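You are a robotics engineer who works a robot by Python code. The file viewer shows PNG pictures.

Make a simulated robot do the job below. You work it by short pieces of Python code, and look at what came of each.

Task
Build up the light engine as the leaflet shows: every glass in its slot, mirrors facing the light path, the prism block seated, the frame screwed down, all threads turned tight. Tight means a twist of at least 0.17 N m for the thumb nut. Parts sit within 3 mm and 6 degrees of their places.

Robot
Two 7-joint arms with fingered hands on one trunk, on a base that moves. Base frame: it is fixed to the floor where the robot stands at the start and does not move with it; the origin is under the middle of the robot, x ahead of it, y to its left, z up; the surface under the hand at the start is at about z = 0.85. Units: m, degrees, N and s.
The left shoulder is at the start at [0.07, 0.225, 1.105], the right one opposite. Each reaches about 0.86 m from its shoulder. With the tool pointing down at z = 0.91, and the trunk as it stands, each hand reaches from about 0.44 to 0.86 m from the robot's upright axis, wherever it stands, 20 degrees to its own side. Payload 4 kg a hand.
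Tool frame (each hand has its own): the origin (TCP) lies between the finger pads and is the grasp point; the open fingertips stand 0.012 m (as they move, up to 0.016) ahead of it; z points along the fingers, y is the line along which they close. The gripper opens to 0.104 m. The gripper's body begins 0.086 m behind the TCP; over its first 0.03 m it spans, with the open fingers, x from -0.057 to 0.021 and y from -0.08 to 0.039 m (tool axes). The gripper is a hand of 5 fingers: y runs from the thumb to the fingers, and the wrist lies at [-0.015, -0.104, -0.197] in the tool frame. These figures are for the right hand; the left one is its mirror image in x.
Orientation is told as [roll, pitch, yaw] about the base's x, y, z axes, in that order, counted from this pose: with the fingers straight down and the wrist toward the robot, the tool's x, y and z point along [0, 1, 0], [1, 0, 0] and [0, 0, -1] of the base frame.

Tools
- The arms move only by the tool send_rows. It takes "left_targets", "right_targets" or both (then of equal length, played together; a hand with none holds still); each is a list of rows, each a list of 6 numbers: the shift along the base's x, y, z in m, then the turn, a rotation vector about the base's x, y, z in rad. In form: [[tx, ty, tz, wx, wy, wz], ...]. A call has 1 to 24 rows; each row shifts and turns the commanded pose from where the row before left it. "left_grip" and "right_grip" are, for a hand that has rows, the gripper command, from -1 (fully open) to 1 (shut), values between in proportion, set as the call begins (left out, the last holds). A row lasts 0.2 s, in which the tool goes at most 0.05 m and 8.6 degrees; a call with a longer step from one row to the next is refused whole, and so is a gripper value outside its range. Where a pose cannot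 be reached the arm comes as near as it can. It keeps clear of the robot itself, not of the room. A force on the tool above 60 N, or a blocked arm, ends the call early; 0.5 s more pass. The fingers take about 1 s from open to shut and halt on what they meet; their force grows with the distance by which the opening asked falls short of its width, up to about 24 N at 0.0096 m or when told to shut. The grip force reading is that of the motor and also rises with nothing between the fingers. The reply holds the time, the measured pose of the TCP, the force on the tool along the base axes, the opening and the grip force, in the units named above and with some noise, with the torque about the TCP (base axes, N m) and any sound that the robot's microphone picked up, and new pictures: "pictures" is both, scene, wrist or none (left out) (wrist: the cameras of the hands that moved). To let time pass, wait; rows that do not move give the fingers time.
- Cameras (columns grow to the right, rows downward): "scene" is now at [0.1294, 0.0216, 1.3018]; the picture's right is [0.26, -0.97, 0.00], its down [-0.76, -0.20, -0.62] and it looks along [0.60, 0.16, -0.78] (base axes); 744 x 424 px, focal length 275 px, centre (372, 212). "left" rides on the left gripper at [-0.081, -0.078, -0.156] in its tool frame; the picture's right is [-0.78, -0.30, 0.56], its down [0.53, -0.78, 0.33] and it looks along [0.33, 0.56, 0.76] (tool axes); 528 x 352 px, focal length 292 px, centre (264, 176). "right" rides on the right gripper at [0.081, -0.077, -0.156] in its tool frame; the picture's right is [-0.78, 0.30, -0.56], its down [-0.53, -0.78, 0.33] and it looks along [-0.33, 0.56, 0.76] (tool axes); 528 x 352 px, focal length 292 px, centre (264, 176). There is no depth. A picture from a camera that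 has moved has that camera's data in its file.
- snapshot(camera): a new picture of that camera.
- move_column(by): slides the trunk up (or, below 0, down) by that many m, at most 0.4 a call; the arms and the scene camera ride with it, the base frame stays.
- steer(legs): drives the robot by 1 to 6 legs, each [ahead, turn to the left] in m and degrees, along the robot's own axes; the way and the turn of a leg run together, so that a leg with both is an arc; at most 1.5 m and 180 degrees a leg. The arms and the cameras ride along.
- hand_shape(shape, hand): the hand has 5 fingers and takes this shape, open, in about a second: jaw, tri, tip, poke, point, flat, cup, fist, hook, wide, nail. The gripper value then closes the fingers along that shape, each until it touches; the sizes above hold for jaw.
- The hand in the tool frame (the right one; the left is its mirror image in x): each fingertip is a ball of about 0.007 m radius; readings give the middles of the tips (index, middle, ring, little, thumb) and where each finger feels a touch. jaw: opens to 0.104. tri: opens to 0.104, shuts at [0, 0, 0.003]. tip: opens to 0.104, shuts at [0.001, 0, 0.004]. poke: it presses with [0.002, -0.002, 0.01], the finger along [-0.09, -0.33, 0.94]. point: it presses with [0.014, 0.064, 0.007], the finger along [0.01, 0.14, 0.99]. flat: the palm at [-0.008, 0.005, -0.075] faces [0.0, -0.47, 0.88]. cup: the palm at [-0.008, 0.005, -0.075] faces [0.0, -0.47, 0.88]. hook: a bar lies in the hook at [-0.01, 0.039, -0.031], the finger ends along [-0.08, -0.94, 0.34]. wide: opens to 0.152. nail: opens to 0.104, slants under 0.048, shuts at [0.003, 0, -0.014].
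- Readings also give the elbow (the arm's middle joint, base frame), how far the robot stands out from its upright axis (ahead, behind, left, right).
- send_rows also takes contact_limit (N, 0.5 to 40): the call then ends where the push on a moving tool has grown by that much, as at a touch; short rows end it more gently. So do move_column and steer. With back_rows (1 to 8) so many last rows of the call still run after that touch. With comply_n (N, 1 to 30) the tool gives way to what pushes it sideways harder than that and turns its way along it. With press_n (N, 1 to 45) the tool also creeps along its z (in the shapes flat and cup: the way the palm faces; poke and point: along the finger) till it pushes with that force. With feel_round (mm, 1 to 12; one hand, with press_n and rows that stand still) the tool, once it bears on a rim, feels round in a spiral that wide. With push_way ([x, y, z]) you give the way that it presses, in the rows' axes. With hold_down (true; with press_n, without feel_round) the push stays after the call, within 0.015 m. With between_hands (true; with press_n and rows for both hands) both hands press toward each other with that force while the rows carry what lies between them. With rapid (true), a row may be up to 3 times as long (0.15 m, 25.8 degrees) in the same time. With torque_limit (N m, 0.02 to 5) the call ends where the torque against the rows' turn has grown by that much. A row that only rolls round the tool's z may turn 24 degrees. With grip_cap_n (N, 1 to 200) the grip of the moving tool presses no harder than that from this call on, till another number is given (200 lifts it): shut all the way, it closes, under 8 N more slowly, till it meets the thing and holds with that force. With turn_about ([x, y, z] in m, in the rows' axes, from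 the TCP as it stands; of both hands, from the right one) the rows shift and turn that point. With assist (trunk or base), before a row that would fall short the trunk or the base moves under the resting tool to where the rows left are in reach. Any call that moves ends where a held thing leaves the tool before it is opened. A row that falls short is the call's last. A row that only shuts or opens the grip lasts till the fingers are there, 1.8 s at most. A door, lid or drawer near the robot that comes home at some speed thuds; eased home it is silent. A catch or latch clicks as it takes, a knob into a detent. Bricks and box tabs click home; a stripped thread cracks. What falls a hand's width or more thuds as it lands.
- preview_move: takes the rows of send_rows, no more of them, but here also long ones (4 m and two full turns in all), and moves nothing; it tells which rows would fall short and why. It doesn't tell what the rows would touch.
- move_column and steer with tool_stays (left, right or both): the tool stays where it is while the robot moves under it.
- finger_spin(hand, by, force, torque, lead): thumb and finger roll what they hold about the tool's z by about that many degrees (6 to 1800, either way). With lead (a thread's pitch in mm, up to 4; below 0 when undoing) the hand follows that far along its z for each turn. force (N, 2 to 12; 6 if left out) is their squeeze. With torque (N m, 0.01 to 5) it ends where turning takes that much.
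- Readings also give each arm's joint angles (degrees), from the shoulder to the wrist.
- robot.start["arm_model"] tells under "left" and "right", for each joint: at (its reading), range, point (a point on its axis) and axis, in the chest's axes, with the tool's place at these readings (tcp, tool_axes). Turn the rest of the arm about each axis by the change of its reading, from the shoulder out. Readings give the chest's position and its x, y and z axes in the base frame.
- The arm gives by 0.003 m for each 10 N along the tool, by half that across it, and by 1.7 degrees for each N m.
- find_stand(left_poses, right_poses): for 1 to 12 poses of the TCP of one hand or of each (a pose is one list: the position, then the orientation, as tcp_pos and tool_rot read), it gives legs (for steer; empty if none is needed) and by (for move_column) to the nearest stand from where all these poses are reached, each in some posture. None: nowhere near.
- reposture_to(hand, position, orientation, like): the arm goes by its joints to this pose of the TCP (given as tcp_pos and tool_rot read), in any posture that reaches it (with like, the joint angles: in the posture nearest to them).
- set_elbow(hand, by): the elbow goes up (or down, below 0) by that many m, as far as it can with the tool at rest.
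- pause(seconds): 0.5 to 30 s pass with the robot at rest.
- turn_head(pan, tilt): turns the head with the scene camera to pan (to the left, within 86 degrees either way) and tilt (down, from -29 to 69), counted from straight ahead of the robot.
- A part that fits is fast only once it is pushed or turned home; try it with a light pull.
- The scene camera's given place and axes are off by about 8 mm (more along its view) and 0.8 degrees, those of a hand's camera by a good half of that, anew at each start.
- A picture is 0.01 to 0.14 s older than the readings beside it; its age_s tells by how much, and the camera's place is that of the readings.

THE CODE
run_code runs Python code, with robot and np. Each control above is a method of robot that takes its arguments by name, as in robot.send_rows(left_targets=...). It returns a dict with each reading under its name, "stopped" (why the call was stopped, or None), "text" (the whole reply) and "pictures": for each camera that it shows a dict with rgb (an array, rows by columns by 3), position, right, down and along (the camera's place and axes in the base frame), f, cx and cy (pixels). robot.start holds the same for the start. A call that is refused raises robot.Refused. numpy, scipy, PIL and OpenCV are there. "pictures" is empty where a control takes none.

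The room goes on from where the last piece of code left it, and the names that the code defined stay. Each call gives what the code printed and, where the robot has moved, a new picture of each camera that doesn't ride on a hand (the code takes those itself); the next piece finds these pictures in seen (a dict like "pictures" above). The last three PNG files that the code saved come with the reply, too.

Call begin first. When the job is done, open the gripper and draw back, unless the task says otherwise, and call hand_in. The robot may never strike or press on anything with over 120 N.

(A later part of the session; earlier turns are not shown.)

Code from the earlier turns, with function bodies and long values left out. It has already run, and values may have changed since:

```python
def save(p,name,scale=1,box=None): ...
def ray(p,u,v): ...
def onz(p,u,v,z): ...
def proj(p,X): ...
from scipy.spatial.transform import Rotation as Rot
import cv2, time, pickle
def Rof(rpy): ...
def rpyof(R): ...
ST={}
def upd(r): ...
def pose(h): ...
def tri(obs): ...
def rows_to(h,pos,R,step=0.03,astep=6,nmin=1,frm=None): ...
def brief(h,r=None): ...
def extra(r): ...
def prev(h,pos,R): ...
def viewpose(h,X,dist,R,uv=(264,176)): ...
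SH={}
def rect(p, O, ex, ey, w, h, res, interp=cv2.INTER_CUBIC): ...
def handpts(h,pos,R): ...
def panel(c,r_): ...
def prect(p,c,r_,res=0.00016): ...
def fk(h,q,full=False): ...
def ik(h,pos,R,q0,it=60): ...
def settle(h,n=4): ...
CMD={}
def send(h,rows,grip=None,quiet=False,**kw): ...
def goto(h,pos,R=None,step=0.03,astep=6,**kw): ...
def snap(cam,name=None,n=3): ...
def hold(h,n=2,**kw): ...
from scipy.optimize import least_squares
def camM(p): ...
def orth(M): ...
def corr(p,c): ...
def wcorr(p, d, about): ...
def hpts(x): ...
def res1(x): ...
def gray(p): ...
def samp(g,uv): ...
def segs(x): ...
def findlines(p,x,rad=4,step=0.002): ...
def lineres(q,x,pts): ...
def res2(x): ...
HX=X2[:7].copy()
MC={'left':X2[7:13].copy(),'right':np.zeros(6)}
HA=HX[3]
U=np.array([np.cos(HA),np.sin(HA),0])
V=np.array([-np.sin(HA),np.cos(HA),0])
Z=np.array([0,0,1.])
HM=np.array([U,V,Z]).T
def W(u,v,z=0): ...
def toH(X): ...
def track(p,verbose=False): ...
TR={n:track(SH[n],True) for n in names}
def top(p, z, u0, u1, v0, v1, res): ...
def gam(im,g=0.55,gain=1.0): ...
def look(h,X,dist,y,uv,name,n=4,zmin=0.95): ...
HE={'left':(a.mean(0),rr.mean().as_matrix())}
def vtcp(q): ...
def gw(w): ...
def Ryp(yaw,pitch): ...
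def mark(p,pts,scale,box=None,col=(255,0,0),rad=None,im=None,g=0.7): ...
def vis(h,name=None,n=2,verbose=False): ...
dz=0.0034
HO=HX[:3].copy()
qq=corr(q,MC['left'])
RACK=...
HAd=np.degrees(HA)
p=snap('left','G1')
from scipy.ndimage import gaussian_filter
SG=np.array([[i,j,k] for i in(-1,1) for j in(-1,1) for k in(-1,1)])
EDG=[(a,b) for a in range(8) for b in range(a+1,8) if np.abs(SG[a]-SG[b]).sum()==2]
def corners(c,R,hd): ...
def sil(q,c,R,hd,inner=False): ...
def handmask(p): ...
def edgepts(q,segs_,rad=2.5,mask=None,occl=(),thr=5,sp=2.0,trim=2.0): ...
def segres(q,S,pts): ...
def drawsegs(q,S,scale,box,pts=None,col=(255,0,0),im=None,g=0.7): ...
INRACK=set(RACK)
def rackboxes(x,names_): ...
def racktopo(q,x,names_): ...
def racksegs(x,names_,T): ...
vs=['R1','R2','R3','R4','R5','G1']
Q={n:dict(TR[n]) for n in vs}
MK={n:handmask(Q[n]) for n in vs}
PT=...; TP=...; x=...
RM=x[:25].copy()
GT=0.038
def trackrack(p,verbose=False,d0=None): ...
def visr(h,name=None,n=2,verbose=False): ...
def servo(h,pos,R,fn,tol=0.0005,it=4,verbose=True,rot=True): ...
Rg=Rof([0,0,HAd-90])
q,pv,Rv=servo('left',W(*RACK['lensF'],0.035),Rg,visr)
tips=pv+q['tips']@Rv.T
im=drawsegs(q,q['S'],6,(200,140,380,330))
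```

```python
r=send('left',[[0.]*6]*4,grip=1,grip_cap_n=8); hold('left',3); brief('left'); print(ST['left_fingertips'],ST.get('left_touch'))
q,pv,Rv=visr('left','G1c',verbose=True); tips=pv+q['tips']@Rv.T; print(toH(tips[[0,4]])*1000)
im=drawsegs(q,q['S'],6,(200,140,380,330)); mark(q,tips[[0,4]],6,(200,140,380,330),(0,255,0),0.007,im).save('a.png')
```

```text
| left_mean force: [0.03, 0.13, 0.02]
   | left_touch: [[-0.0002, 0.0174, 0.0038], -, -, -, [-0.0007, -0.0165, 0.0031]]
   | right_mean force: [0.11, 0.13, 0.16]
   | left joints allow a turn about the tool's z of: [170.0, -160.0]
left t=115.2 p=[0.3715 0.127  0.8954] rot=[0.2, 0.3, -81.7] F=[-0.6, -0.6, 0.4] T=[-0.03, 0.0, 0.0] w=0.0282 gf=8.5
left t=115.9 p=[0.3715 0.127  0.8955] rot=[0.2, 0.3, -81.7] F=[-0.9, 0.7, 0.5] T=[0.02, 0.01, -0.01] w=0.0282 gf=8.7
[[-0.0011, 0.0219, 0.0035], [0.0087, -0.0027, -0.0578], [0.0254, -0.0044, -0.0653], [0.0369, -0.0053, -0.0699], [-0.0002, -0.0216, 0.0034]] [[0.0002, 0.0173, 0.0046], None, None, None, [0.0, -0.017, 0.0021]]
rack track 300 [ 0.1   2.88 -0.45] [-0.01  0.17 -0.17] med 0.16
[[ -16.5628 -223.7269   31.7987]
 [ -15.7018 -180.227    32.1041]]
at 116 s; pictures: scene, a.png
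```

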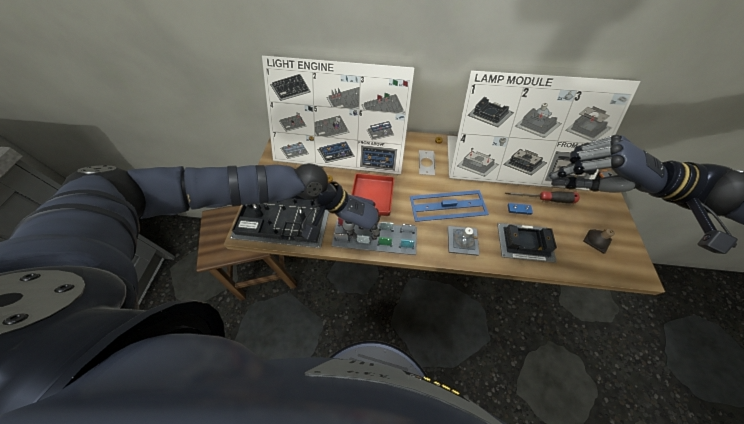

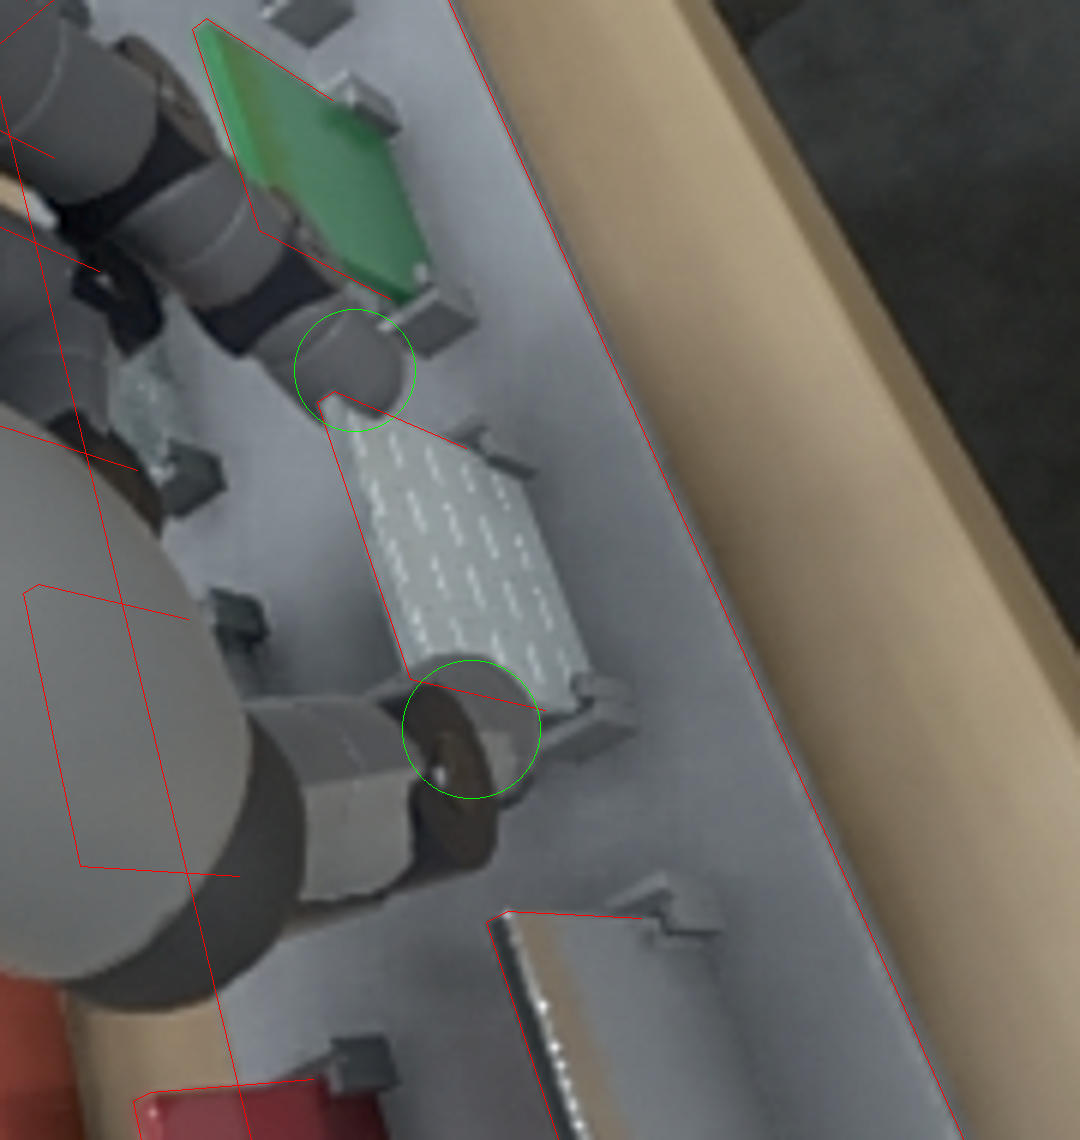

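```python
GH=np.array([0.0014,0.0169,0.0199])
def inhand0(name,pv,Rv):
    c=W(*RACK[name],GT-0.02); Rgl=Rv.T@HM
    if Rgl[1,1]<0: Rgl=Rgl@np.diag([-1,-1,1])
    return Rv.T@(c-pv),Rgl
def toolcam(p):
    t,Rc=HE[p['cam']]; return corr(dict(p,position=t,right=Rc[:,0],down=Rc[:,1],along=Rc[:,2]),MC[p['cam']])
def fitglass(ps,g0,rads=(4,2.5,1.5),prior=(0.001,0.001,0.0007,np.radians(1.0),np.radians(6),np.radians(1.5)),hd=None,piv=None,verbose=True):
    # pose of the held box in the tool frame, from one or more pictures of that hand's camera
    hd=GH if hd is None else hd; piv=np.array([0,0,0.0035]) if piv is None else piv
    qs=[toolcam(p) for p in ps]; mks=[handmask(p) for p in ps]; d=np.zeros(6)
    def gp(d):
        Rm=Rot.from_rotvec(d[3:]).as_matrix(); return Rm@(g0[0]-piv)+piv+d[:3],Rm@g0[1]
    for rad in rads:
        T=sil(qs[0],*gp(d),hd); SS=lambda d:[(C[a],C[b]) for C in [corners(*gp(d),hd)] for a,b in T]
        pts=np.vstack([edgepts(q,SS(d),rad,m,sp=1.5) for q,m in zip(qs,mks)])
        f=lambda d: np.r_[segres(qs[0],SS(d),pts)/0.4,2*d/np.array(prior)]
        s=least_squares(f,d,x_scale=0.001,loss='cauchy'); d=s.x
    g=gp(d); r_=segres(qs[0],SS(d),pts)
    if verbose: print('glass in hand: d',(d[:3]*1000).round(2),np.degrees(d[3:]).round(2),'n',np.bincount(pts[:,0].astype(int)),'med',np.median(np.abs(r_)).round(2),'bottom',((g[0]+g[1]@[0,0,-hd[2]])*1000).round(2))
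    return g,drawsegs(qs[-1],SS(d),7,(230,170,370,300),pts)
g0=inhand0('lensF',pv,Rv); print(g0)
r=send('left',[[0,0,0.003,0,0,0]]*5+[[0,0,0.008,0,0,0]]*5+[[0.]*6]*2); INRACK.discard('lensF')
p1=snap('left','L1'); g1,im=fitglass([p1],g0); im.save('a.png')
```

```text
(array([0.0004, 0.0007, 0.0174]), array([[-1.    , -0.0009,  0.0015],
       [-0.0009,  1.    , -0.0047],
       [-0.0015, -0.0047, -1.    ]]))
   | left_mean force: [0.07, 0.12, -0.17]
   | left_touch: [[-0.0002, 0.0171, 0.0043], -, -, -, [-0.0001, -0.0167, 0.0032]]
   | right_mean force: [-0.35, 0.21, 0.11]
   | left joints allow a turn about the tool's z of: [170.0, -120.0]
left t=118.4 p=[0.371  0.1263 0.9493] rot=[0.2, 0.3, -81.7] F=[-0.7, -0.1, 0.1] T=[0.0, 0.02, -0.01] w=0.0282 gf=7.9
glass in hand: d [ 0.26 -0.09  0.93] [0.11 0.2  0.7 ] n [ 4  0 18  0 27 13] med 0.06 bottom [ 0.7   0.68 38.23]
at 118 s; pictures: scene, a.png
```

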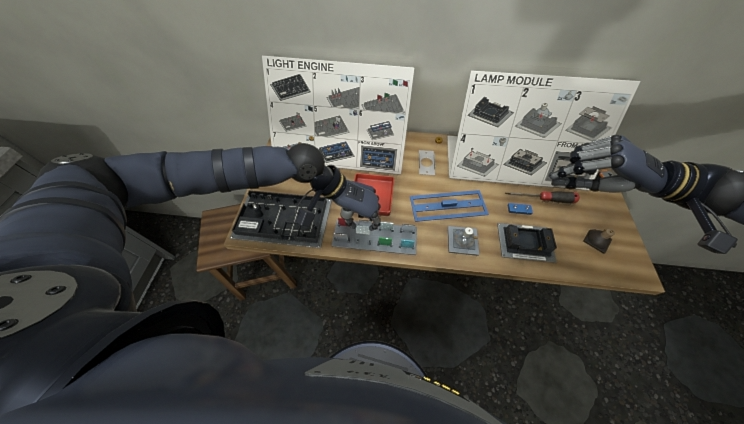

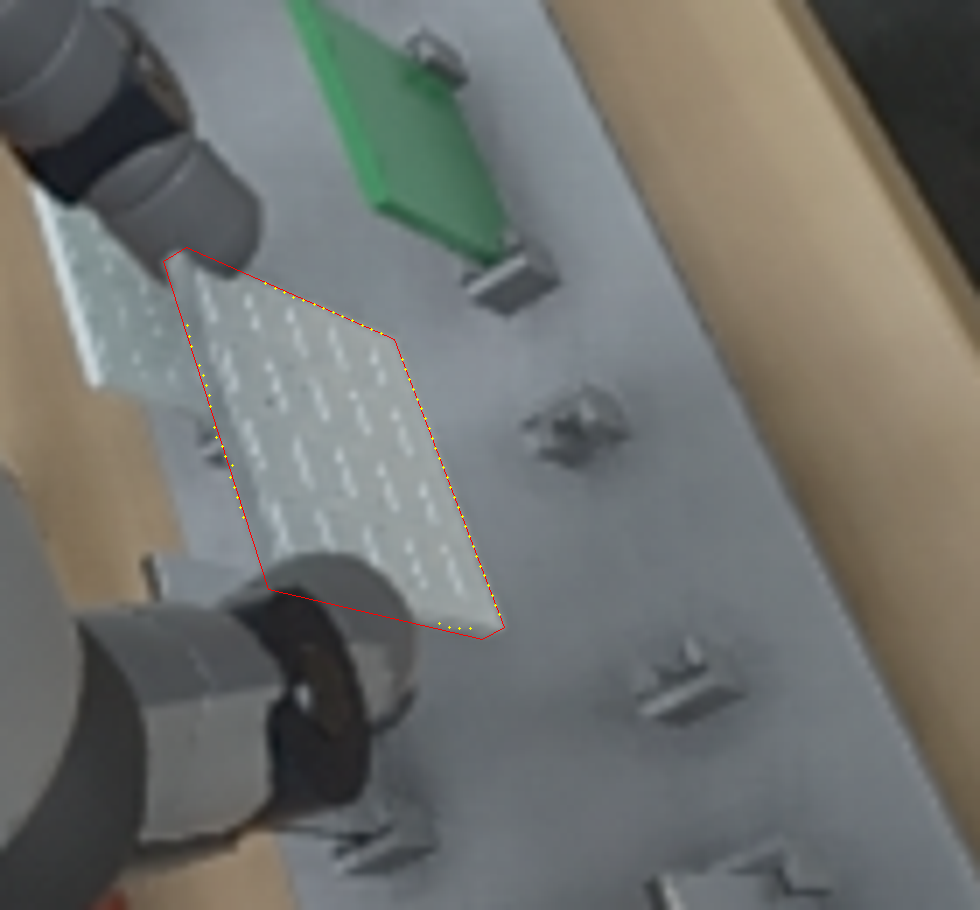

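```python
SLOT=dict(s1=(0.0758,0.1357,0),s2=(0.0758,0.1118,0),s3=(0.0758,0.0878,0),red=(0.0758,0.0519,45),green=(0.0758,0,45),M1=(0.0758,-0.0519,45),M2=(0,-0.0519,-45),M3=(0,0.0519,45))
# third number: direction of the glass's width, in degrees from u toward v
r=goto('left',CMD['left'][0]+[0,0,0.03],quiet=True)
r=goto('left',W(0.0758,0.1357,0.12),[0,0,HAd],step=0.02,quiet=True)
r=goto('left',W(0.0758,0.1357,0.075),step=0.01,quiet=True); hold('left',3)
q,pv,Rv=vis('left','P1',3,True); print(toH(pv)*1000)
g1,im=fitglass([SH['P1']],g0); im.save('a.png')
TR['T0']=track(SH['T0'])
tiles=[]
for k,(u,v,a) in SLOT.items():
    ew=np.cos(np.radians(a))*U+np.sin(np.radians(a))*V; en=np.cross(Z,ew)
    ims=[]
    for n in ['H9','H-36','H-81','H-126','H-171','h1','C1','C2','C3','R3']:
        O=W(u,v,0.0193)+0.026*ew+0.011*en
        uv=proj(TR[n],np.array([O,O-0.052*ew-0.022*en]))
        if uv.min()<0 or uv[:,0].max()>528 or uv[:,1].max()>352: continue
        ims.append(rect(TR[n],O,-en,-ew,0.022,0.052,0.0001).astype(float))
    t=np.clip((np.mean([i/np.median(i)*110 for i in ims],0)-40)*2,0,255).astype(np.uint8).copy()
    for xx in(95,125): cv2.line(t,(xx,0),(xx,520),(255,0,0),1)
    for yy in(90,430): cv2.line(t,(0,yy),(220,yy),(255,0,0),1)
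    cv2.putText(t,k+str(len(ims)),(5,260),0,0.7,(255,255,0),1); tiles.append(t)
save(np.vstack([np.hstack(tiles[:4]),np.hstack(tiles[4:])]),'b.png')
```

```text
track [77 35 12  0  7] d [-0.3362 -1.2124  0.3496] [-0.0059  0.0034 -0.0029] med 0.015
[ 75.2239 140.2934  73.9261]
glass in hand: d [0.23 0.02 0.96] [ 0.14 -0.11  0.85] n [ 4  0 23  0 27 12] med 0.1 bottom [ 0.48  0.78 38.26]
at 126 s; pictures: scene, a.png, b.png
```

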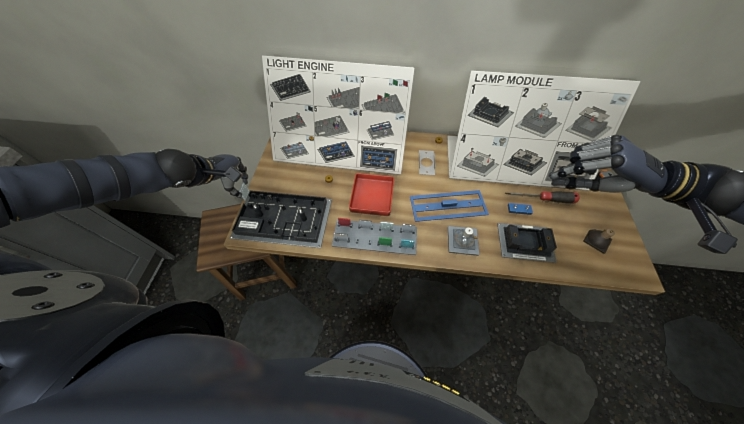

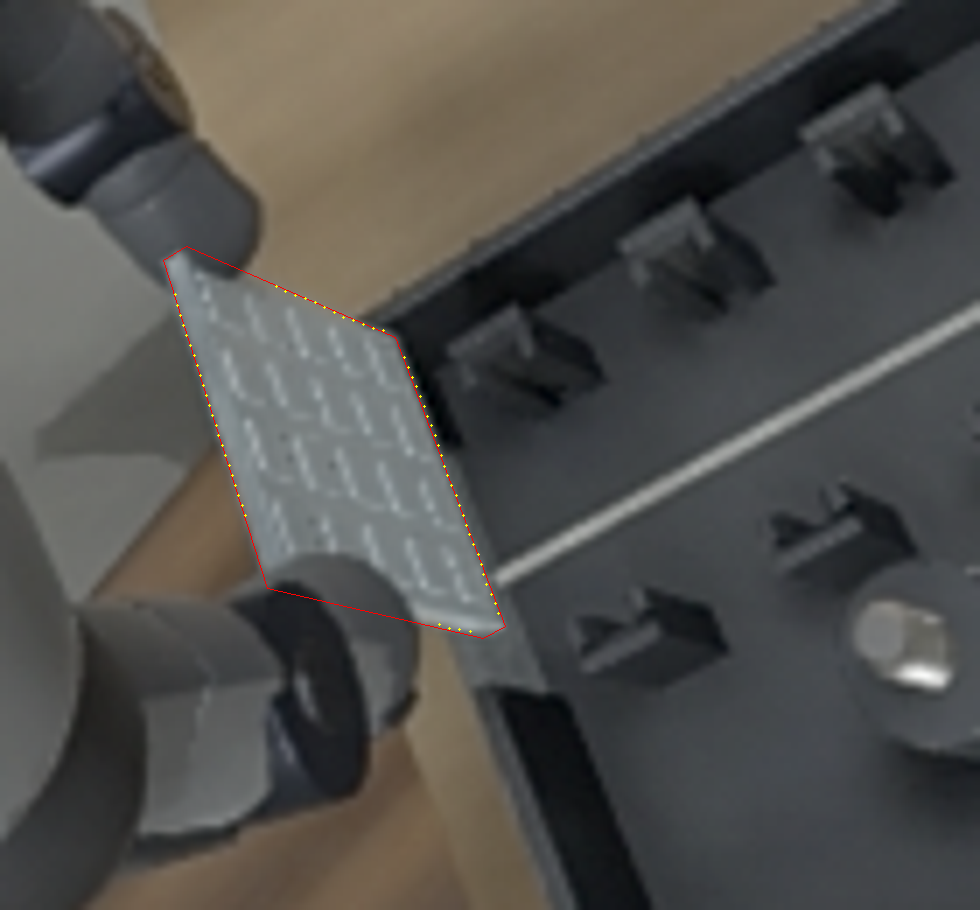

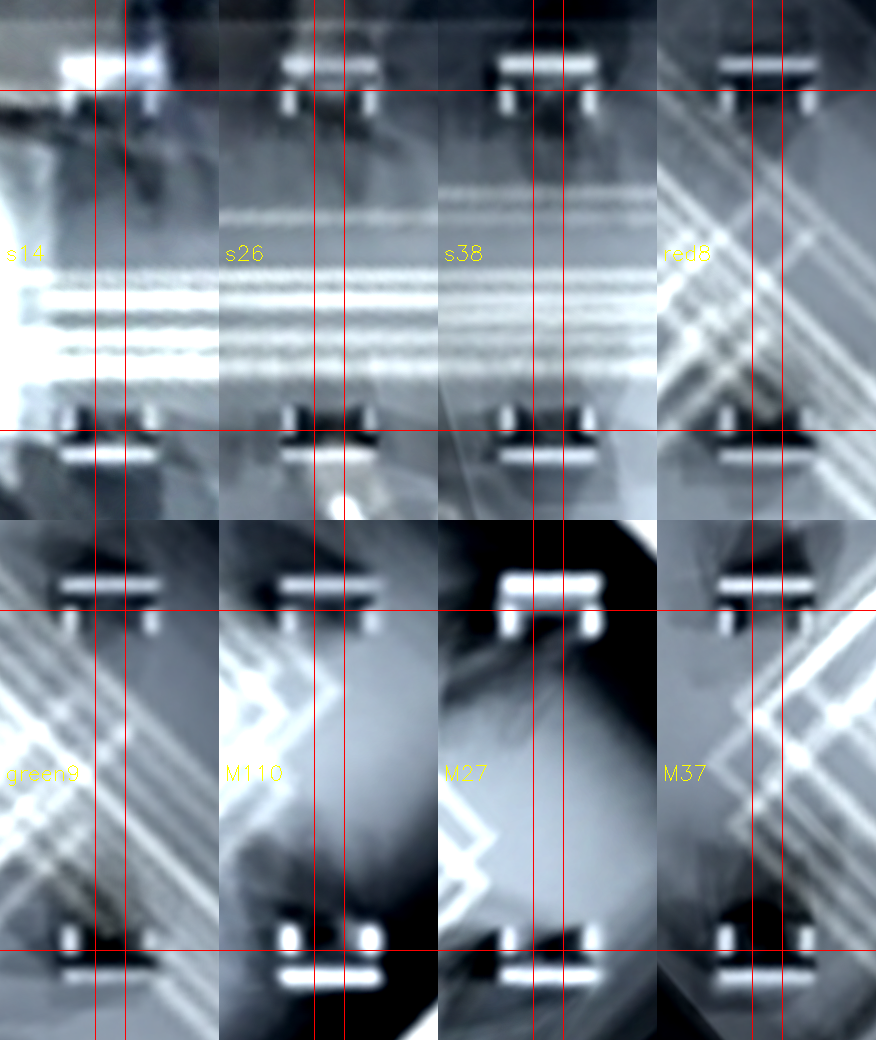

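```python
def slotpose(k,g,yaw,zb):
    u,v,a=SLOT[k]; ew=np.cos(np.radians(a))*U+np.sin(np.radians(a))*V
    Rn=Rof([0,0,yaw])
    if ew@Rn[:,1]<0: ew=-ew
    Rw=np.array([np.cross(ew,Z),ew,Z]).T
    Rt=Rw@g[1].T
    b=g[0]+g[1]@[0,0,-GH[2]]
    return W(u,v,zb)-Rt@b,Rt
def gstate(k,g,pv,Rv):
    u,v,a=SLOT[k]; ew=np.cos(np.radians(a))*U+np.sin(np.radians(a))*V; M=np.array([np.cross(ew,Z),ew,Z]).T
    b=pv+Rv@(g[0]+g[1]@[0,0,-GH[2]]); t=pv+Rv@(g[0]+g[1]@[0,0,GH[2]])
    return ((b-W(u,v))@M*1000).round(2),((t-W(u,v))@M*1000).round(2)
T,Rt=slotpose('s1',g1,HAd,0.025); print(rpyof(Rt))
q,pv,Rv=servo('left',T+[0,0,0.008],Rt,vis)
send('left',[[0,0,-0.004,0,0,0]]*2+[[0.]*6]*2,quiet=True)
q,pv,Rv=servo('left',T,Rt,vis)
print(gstate('s1',g1,pv,Rv))
for i in range(3):
    r=send('left',[[0,0,-0.002,0,0,0]]*2+[[0.]*6]*3,contact_limit=3,quiet=True)
    q,pv,Rv=vis('left'); print(gstate('s1',g1,pv,Rv),ST.get('left_mean force'),ST['left_grip_width'])
    if r['stopped']: break
mark(q,[],7,(230,170,370,300)).save('a.png')
```

```text
[0.1965 0.1284 8.9843]
  servo err [-0.11 -5.22 -2.66] [-0.4  -0.04  0.85]
  servo err [-0.73  0.64 -0.89] [ 0.54 -0.25  0.02]
  servo err [-0.77 -0.31  0.5 ] [ 0.5  -0.33  0.05]
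  servo err [ 0.14 -0.23 -0.29] [ 0.5  -0.28  0.04]
  servo err [-0.13 -0.06 -0.91] [ 0.51 -0.23  0.07]
(array([ 0.29, -0.03, 25.9 ]), array([-0.07,  0.13, 65.7 ]))
(array([ 0.41, -0.14, 21.36]), array([ 0.05,  0.03, 61.15])) [0.32, 0.08, 0.21] 0.0273
(array([ 0.63,  0.01, 17.45]), array([ 0.26,  0.18, 57.25])) [-0.33, -0.22, -0.24] 0.0273
(array([ 0.37,  0.36, 13.56]), array([ 0.03,  0.54, 53.36])) [0.05, 0.21, -0.02] 0.0273
at 133 s; pictures: scene, a.png
```

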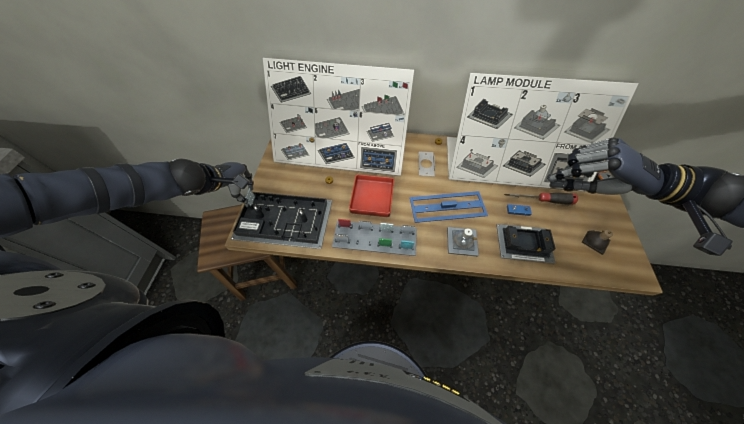

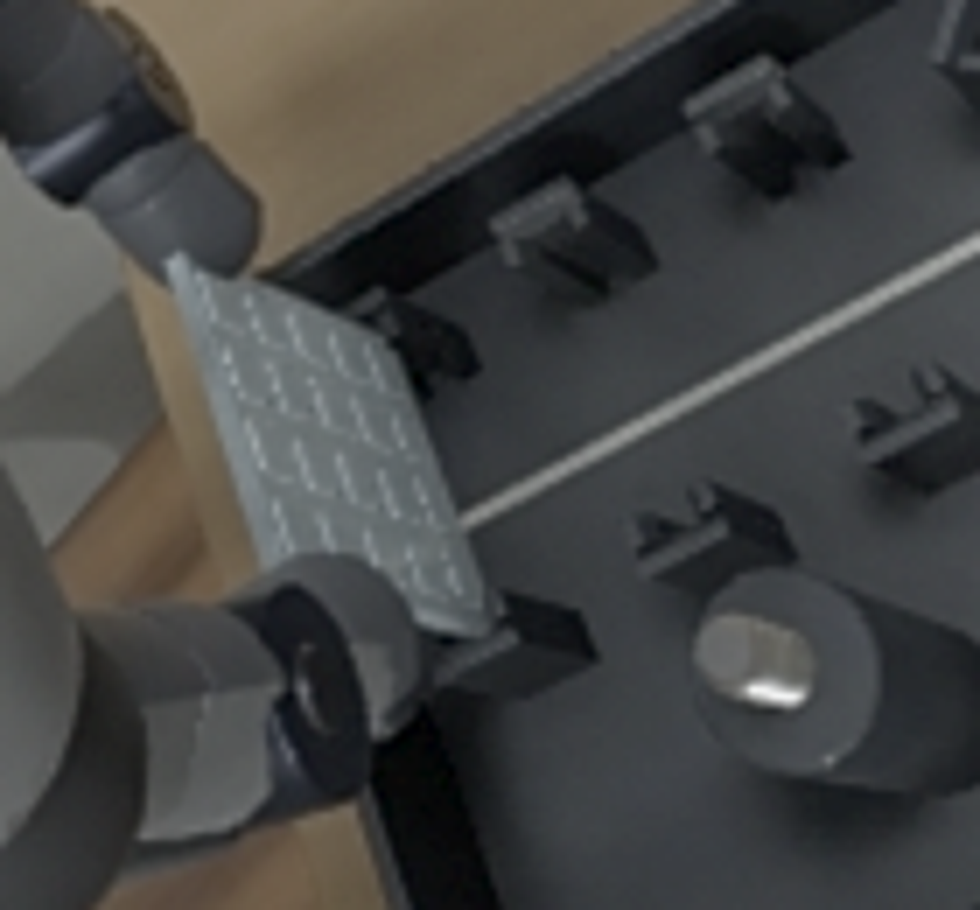

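```python
for i in range(6):
    n=2 if i<2 else 1
    r=send('left',[[0,0,-0.002,0,0,0]]*n+[[0.]*6]*3,contact_limit=3,quiet=True)
    q,pv,Rv=vis('left'); print(gstate('s1',g1,pv,Rv),ST.get('left_mean force'),ST['left_grip_width'])
    if r['stopped'] or ST['left_mean force'][2]>1.5: break
extra(r)
mark(q,[],7,(230,170,370,300)).save('a.png')
```

```text
(array([ 0.39, -0.23,  9.9 ]), array([ 0.05, -0.08, 49.7 ])) [0.24, 0.16, -0.05] 0.0273
(array([ 0.28, -0.02,  5.96]), array([-0.06,  0.16, 45.76])) [0.07, -0.12, -0.16] 0.0273
(array([0.29, 0.13, 3.72]), array([-0.06,  0.28, 43.52])) [0.15, 0.33, 0.67] 0.0273
(array([1.29, 0.36, 2.45]), array([ 0.94,  0.51, 42.25])) [-0.03, 0.37, -0.29] 0.0275
(array([ 0.96,  0.58, -0.36]), array([ 0.6 ,  0.8 , 39.44])) [0.08, -0.23, 0.1] 0.0278
(array([ 1.02, -0.16, -1.18]), array([ 0.69, -0.02, 38.62])) [0.26, 0.47, 0.89] 0.0278
   | left_mean force: [0.26, 0.47, 0.89]
   | left_touch: [[0.0004, 0.0172, 0.0039], -, -, -, [-0.0001, -0.0172, 0.0023]]
   | right_mean force: [-0.21, 0.2, -0.25]
   | left joints allow a turn about the tool's z of: [10.0, -160.0]
at 139 s; pictures: scene, a.png
```

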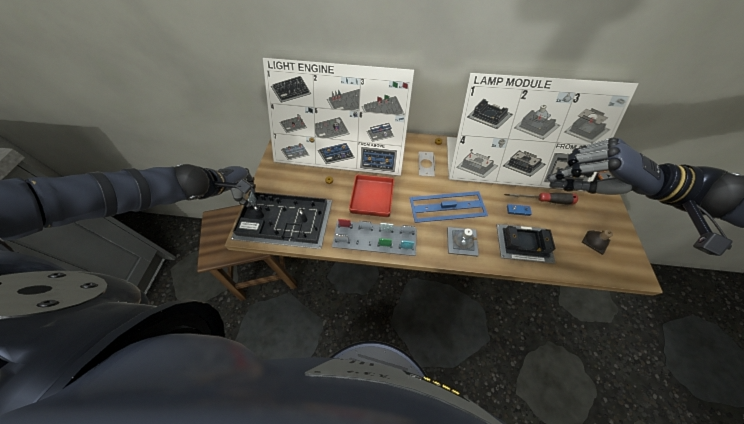

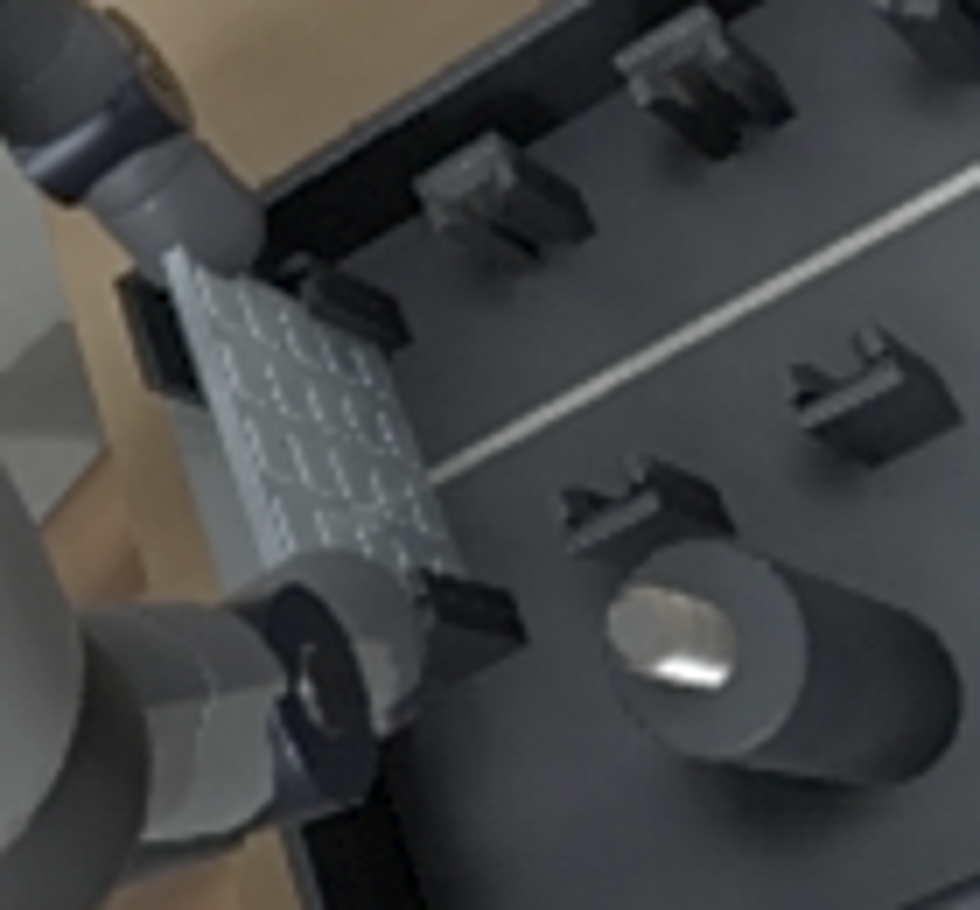

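```python
r=send('left',[[0.]*6]*4,grip=gw(0.041))
r=send('left',[[0,0,0.005,0,0,0]]*3+[[0,0,0.01,0,0,0]]*2+[[0.]*6]*2)
def slotbox(k):
    u,v,a=SLOT[k]; ew=np.cos(np.radians(a))*U+np.sin(np.radians(a))*V
    return W(u,v,0.02),np.array([np.cross(ew,Z),ew,Z]).T,GH
def boxsegs(q,B,inner=True):
    C=corners(*B); return [(C[a],C[b]) for a,b in sil(q,*B,inner=inner)]
def showslots(q,ks,scale=7,half=(70,65),center=None):
    c=proj(q,slotbox(ks[-1])[0] if center is None else center).round().astype(int); box=(c[0]-half[0],c[1]-half[1],c[0]+half[0],c[1]+half[1])
    return drawsegs(q,sum([boxsegs(q,slotbox(k),False) for k in ks],[]),scale,box)
q,pv,Rv=vis('left'); showslots(q,['s1']).save('a.png')
for k,o in dict(bossL=None).items(): pass
ims=[]
for z in(0.040,0.042,0.044):
    ims.append(gam(np.mean([top(TR[n],z,0.024,0.052,0.087,0.115,0.0001) for n in ['H9','H-36','H-81','H-126','H-171','C2','T0']],0),0.6,1.5))
save(np.hstack(ims),'b.png')
```

```text
| left_mean force: [0.15, 0.17, 0.27]
   | right_mean force: [0.0, -0.01, 0.18]
   | left joints allow a turn about the tool's z of: [10.0, -160.0]
left t=140.8 p=[0.4148 0.4734 0.8971] rot=[-0.3, 0.4, 8.8] F=[0.0, 0.0, 0.1] T=[-0.01, 0.02, -0.01] w=0.0396 gf=0.1
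   | left_mean force: [0.05, -0.41, 0.09]
   | right_mean force: [0.01, -0.01, -0.05]
   | left joints allow a turn about the tool's z of: [10.0, -150.0]
left t=142.3 p=[0.414  0.4733 0.9301] rot=[-0.3, 0.4, 8.8] F=[0.7, 1.0, -0.5] T=[0.0, 0.01, -0.03] w=0.0396 gf=0.0
at 142 s; pictures: scene, a.png, b.png
```

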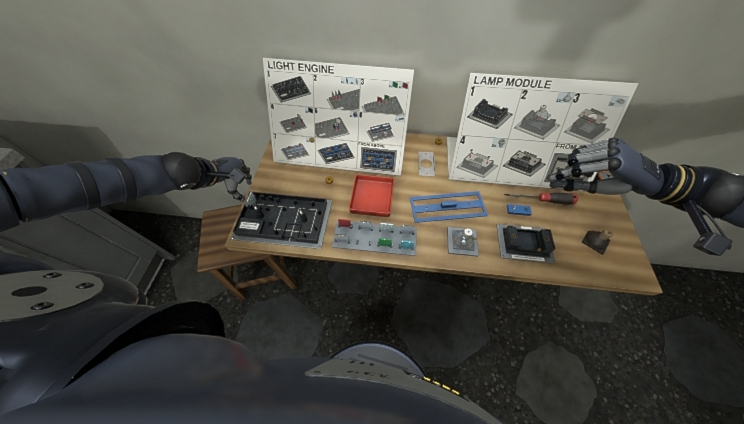

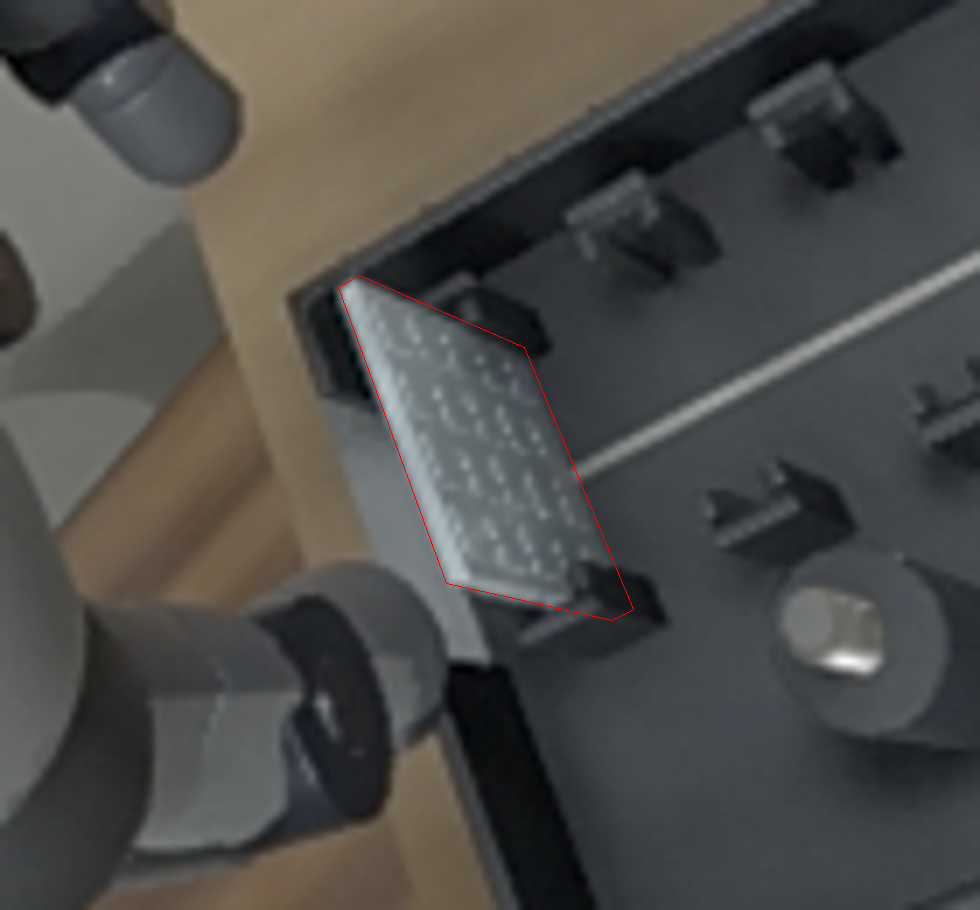

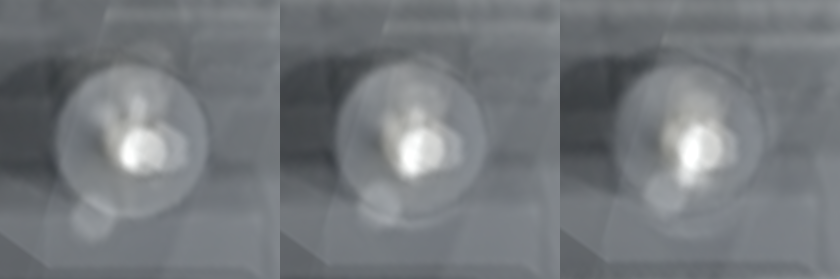

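```python
TIP=np.array([0,0,0.0035])
def Rlean(yaw,lean): return Rof([0,0,yaw])@Rot.from_euler('y',-lean,degrees=True).as_matrix()
def zrows(d,st): 
    n=int(np.ceil(abs(d)/st-1e-9)); return [[0,0,d/n,0,0,0]]*n
Z2=[[0.]*6]*2
def rise(h,z):
    d=HO[2]+z-CMD[h][0][2]
    if d>0: send(h,zrows(d,0.02),quiet=True)
def approach(name,yaw,lean,depth=0.006):
    Rg=Rlean(yaw,lean); T=W(*RACK[name],GT-depth)-Rg@TIP
    rise('left',0.11)
    goto('left',T+[0,0,0.075],Rg,grip=gw(0.0415),quiet=True)
    send('left',zrows(-0.045,0.015)+Z2,quiet=True)
    q,pv,Rv=servo('left',T+[0,0,0.021],Rg,visr)
    r=send('left',zrows(-0.021,0.005)+Z2,contact_limit=3,quiet=True); assert not r['stopped']
    q,pv,Rv=servo('left',T,Rg,visr,tol=0.0006,rot=False)
    print('touch',r.get('left_touch'),'F',ST['left_mean force'])
    tips=pv+q['tips']@Rv.T
    im=drawsegs(q,q['S'],5,(200,140,380,330)); mark(q,tips[[0,4]],5,(200,140,380,330),(0,255,0),0.007,im)
    return im
def grasp(name):
    r=send('left',[[0.]*6]*6,grip=1,grip_cap_n=7,quiet=True)
    print('grip',ST['left_grip_width'],ST['left_finger_force'],r.get('left_touch'),ST['left_mean force'])
    q,pv,Rv=visr('left'); g0=inhand0(name,pv,Rv); print('g0',g0[0]*1000)
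    assert 0.025<ST['left_grip_width']<0.034
    r=send('left',zrows(0.015,0.003)+zrows(0.04,0.008)+Z2,quiet=True); INRACK.discard(name)
    print('lifted',ST['left_grip_width'],ST['left_finger_force'],r.get('left_touch'),ST['left_mean force'])
    p1=snap('left'); g1,im=fitglass([p1],g0); return g0,g1,im
approach('lensB',HAd-90,20).save('a.png'); print(ST['left_joint angles'])
```

```text
servo err [-0.23 -5.19 -9.24] [-0.88 -0.01 -0.07]
  servo err [-0.35 -0.38 -0.1 ] [-0.06  0.15 -0.04]
  servo err [0.61 0.3  0.38] [-0.16  0.09 -0.03]
  servo err [0.65 0.25 0.4 ] [-0.25  0.09 -0.01]
  servo err [-0.42 -0.24  0.39] [-0.13  0.14 -0.04]
  servo err [-0.75  1.5   0.49] [-0.24  0.05 -0.03]
  servo err [-0.55 -1.03 -0.8 ] [ 0.02  0.12 -0.07]
  servo err [ 0.33 -0.05  0.85] [-0.29 -0.   -0.01]
touch None F [-0.19, -0.08, 0.01]
[51.0, 29.7, -74.4, 70.6, 102.6, -62.0, -51.5]
at 154 s; pictures: scene, a.png
```

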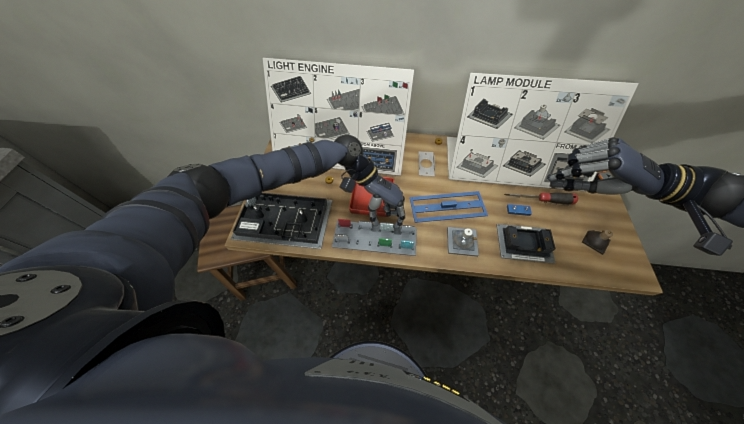

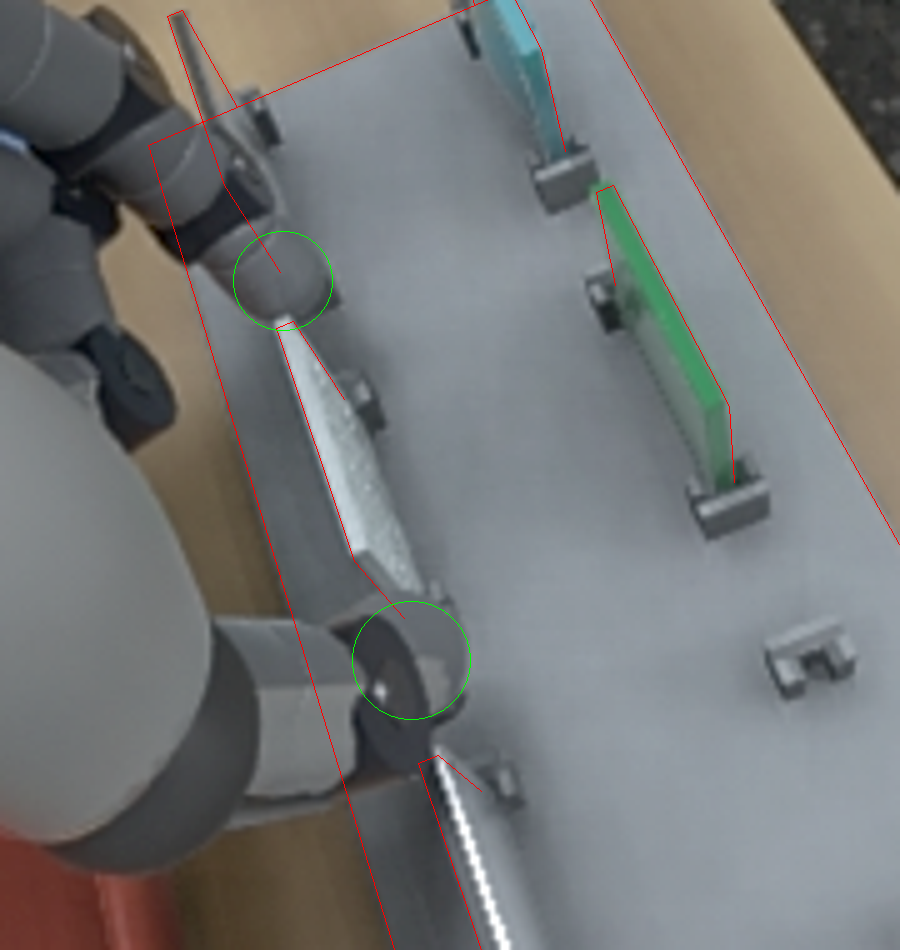

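```python
g0,g1,im=grasp('lensB'); im.save('a.png')
def over(k,g0,g1,yaw):
    rise('left',0.125)
    T,Rt=slotpose(k,g1,yaw,0.025)
    goto('left',T+[0,0,0.06],Rt,step=0.02,quiet=True)
    send('left',zrows(-0.04,0.01)+Z2,quiet=True)
    q,pv,Rv=vis('left',None,3,True)
    g2,im=fitglass([q],g0); print(gstate(k,g2,pv,Rv),ST['left_joint angles'])
    return g2,im
g2,im=over('s2',g0,g1,HAd); im.save('b.png')
```

```text
grip 0.0297 6.9 [[0.0001, 0.0163, 0.0033], None, None, None, [0.0006, -0.0181, 0.0028]] [-0.04, -0.25, 0.11]
g0 [ 4.7863  0.6721 16.3089]
lifted 0.03 6.9 [[-0.0005, 0.0155, 0.0042], None, None, None, [0.0007, -0.0183, 0.0033]] [-0.05, 0.03, -0.07]
glass in hand: d [ 0.66 -0.89  0.  ] [-0.01 -0.41 -0.81] n [ 0  0 22  0 14  9] med 0.06 bottom [12.03 -0.45 35.1 ]
track [78 35 40 15 31] d [-0.0637  0.1681  1.9392] [-0.0876 -0.0263  0.0194] med 0.016
glass in hand: d [ 1.12 -1.95 -0.01] [ 0.11 -0.58  0.63] n [ 0  0 24  0 15 10] med 0.1 bottom [12.38 -1.29 35.12]
(array([-4.  , -0.48, 43.95]), array([-3.98, -0.38, 83.75])) [32.7, 83.5, -69.8, 93.0, 95.8, -13.1, 12.1]
at 165 s; pictures: scene, a.png, b.png
```

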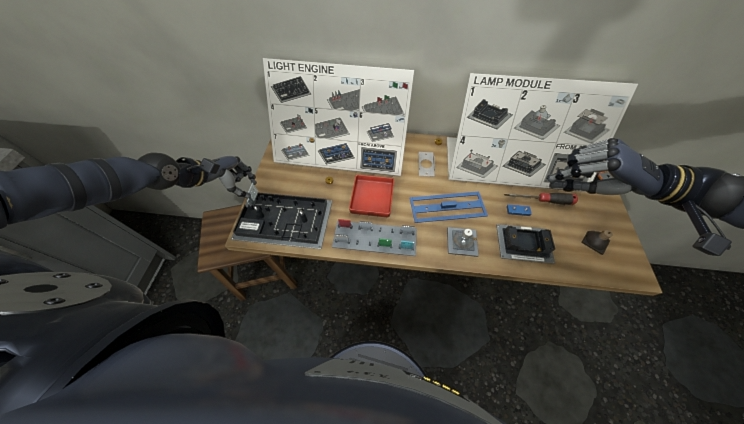

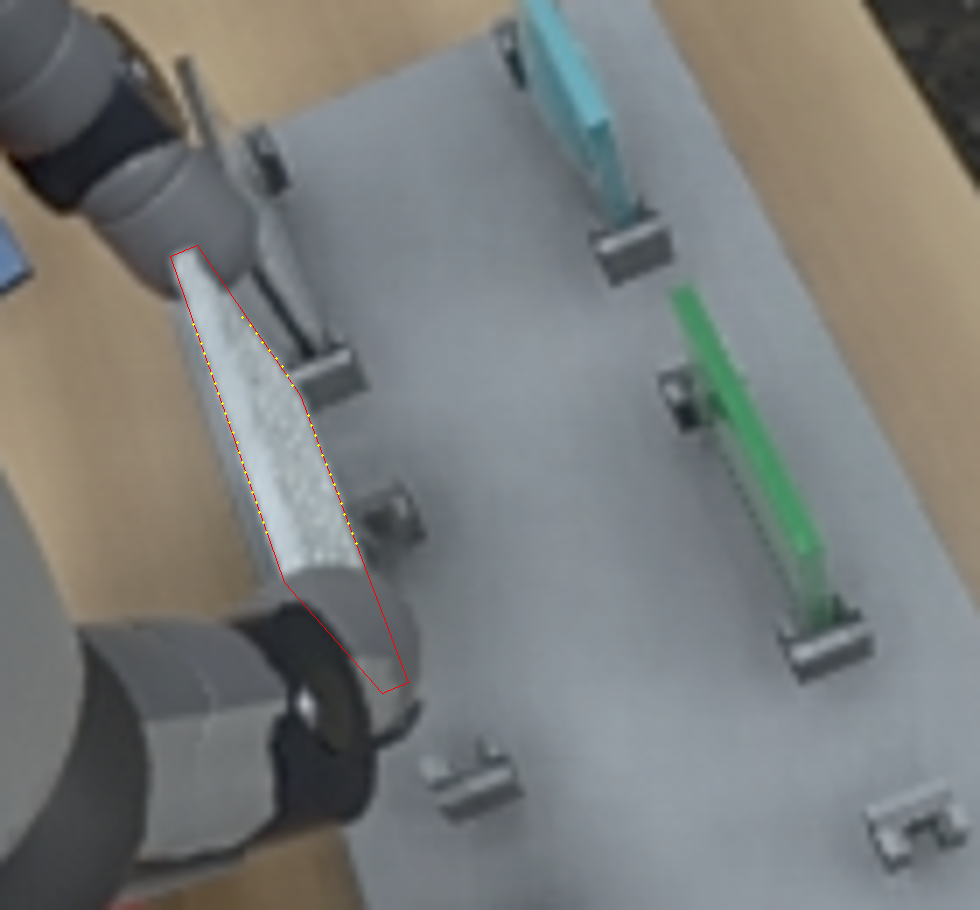

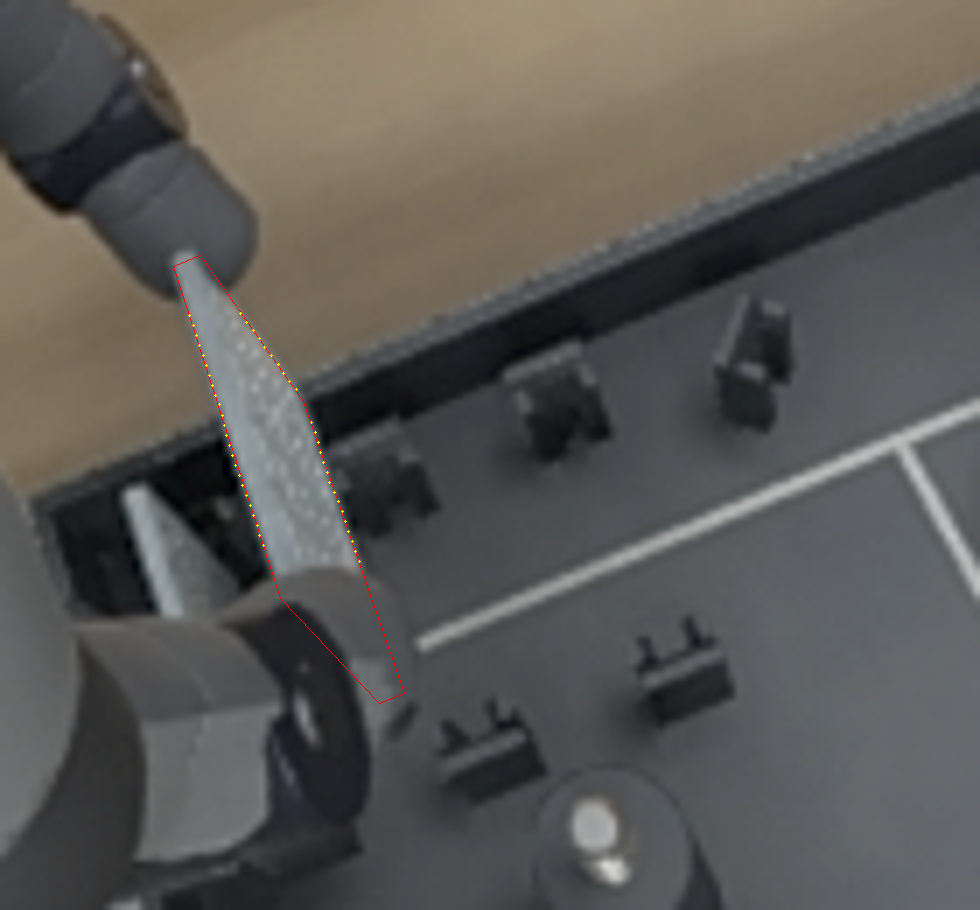

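```python
def insert(k,g0,g,yaw,zstop=-0.0015):
    T,Rt=slotpose(k,g,yaw,0.033)
    q,pv,Rv=servo('left',T,CMD['left'][1] if False else Rt,vis,it=1,verbose=False,rot=False) if False else vis('left')
    # keep the present orientation unless it is off by over a degree
    def tgt(zb,g,Rv):
        u,v,a=SLOT[k]; return W(u,v,zb)-Rv@(g[0]+g[1]@[0,0,-GH[2]])
    w=Rot.from_matrix(Rt@Rv.T).as_rotvec()
    big=np.degrees(np.linalg.norm(w))>1.0
    e=tgt(0.030,g,Rt if big else Rv)-pv
    send('left',[list(map(float,np.r_[e,w if big else np.zeros(3)]/2))]*2+Z2,quiet=True)
    q,pv,Rv=vis('left',None,3); g,im=fitglass([q],g0)
    q,pv,Rv=servo('left',tgt(0.0245,g,Rv),Rv,vis,rot=False,verbose=False); print('start',gstate(k,g,pv,Rv))
    b,t=gstate(k,g,pv,Rv); assert np.abs(b[:2]).max()<1.1
    for i in range(14):
        zb=gstate(k,g,pv,Rv)[0][2]/1000
        d=0.005 if zb>0.007 else 0.002 if zb>0.001 else 0.001
        e=tgt(zb,g,Rv)-pv; e[2]=0
        lat=0.6*e if np.linalg.norm(e)>0.0006 else 0*e
        n=2 if d>0.002 else 1
        r=send('left',[list(map(float,np.r_[lat[:2]/n,-d/n,0,0,0]))]*n+[[0.]*6]*3,contact_limit=3,quiet=True)
        q,pv,Rv=vis('left',n=1); F=ST['left_mean force']; b,t=gstate(k,g,pv,Rv); print(b,t[:2],F,ST['left_grip_width'])
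        if r['stopped'] or F[2]>1.2 or b[2]<zstop*1000: break
    print('touch',r.get('left_touch'))
    return b[2]<1.5,mark(q,[],7,(230,170,370,300))
def release(ks,w=0.040):
    r=send('left',[[0.]*6]*4,grip=gw(w),quiet=True); print('open',ST['left_grip_width'],r.get('left_touch'),ST['left_mean force'])
    r=send('left',zrows(0.015,0.005)+zrows(0.02,0.01)+Z2,quiet=True)
    q,pv,Rv=vis('left',n=3); return showslots(q,ks)
ok,im=insert('s2',g0,g2,HAd); im.save('a.png'); print(ok)
```

```text
glass in hand: d [ 1.2  -1.55  0.01] [ 0.06 -0.71  0.52] n [ 0  0 23  0 15 10] med 0.1 bottom [12.39 -0.88 35.16]
start (array([ 0.36, -0.05, 24.49]), array([ 0.36, -0.18, 64.29]))
[ 0.76  0.01 19.49] [ 0.72 -0.11] [-0.27, -0.08, -0.09] 0.0291
[ 0.59 -0.72 14.11] [ 0.58 -0.84] [-0.1, 0.19, -0.22] 0.0291
[ 0.63 -0.38  9.29] [ 0.6 -0.5] [-0.54, -0.16, -0.11] 0.0291
[-0.68 -0.2   4.17] [-0.71 -0.31] [-0.69, -0.12, -0.26] 0.0291
[ 0.44 -0.19  1.99] [ 0.4 -0.3] [-0.45, -0.28, -0.04] 0.0291
[-0.75  0.21 -0.06] [-0.79  0.12] [-1.72, -0.17, -0.04] 0.0291
[ 0.18  0.17 -0.68] [0.13 0.04] [-1.06, 0.06, 1.06] 0.0291
[ 0.27  0.09 -1.01] [ 0.24 -0.03] [-0.68, -0.21, 1.97] 0.0291
touch [[0.0003, 0.0159, 0.0039], None, None, None, [0.0, -0.018, 0.0034]]
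True
at 175 s; pictures: scene, a.png
```

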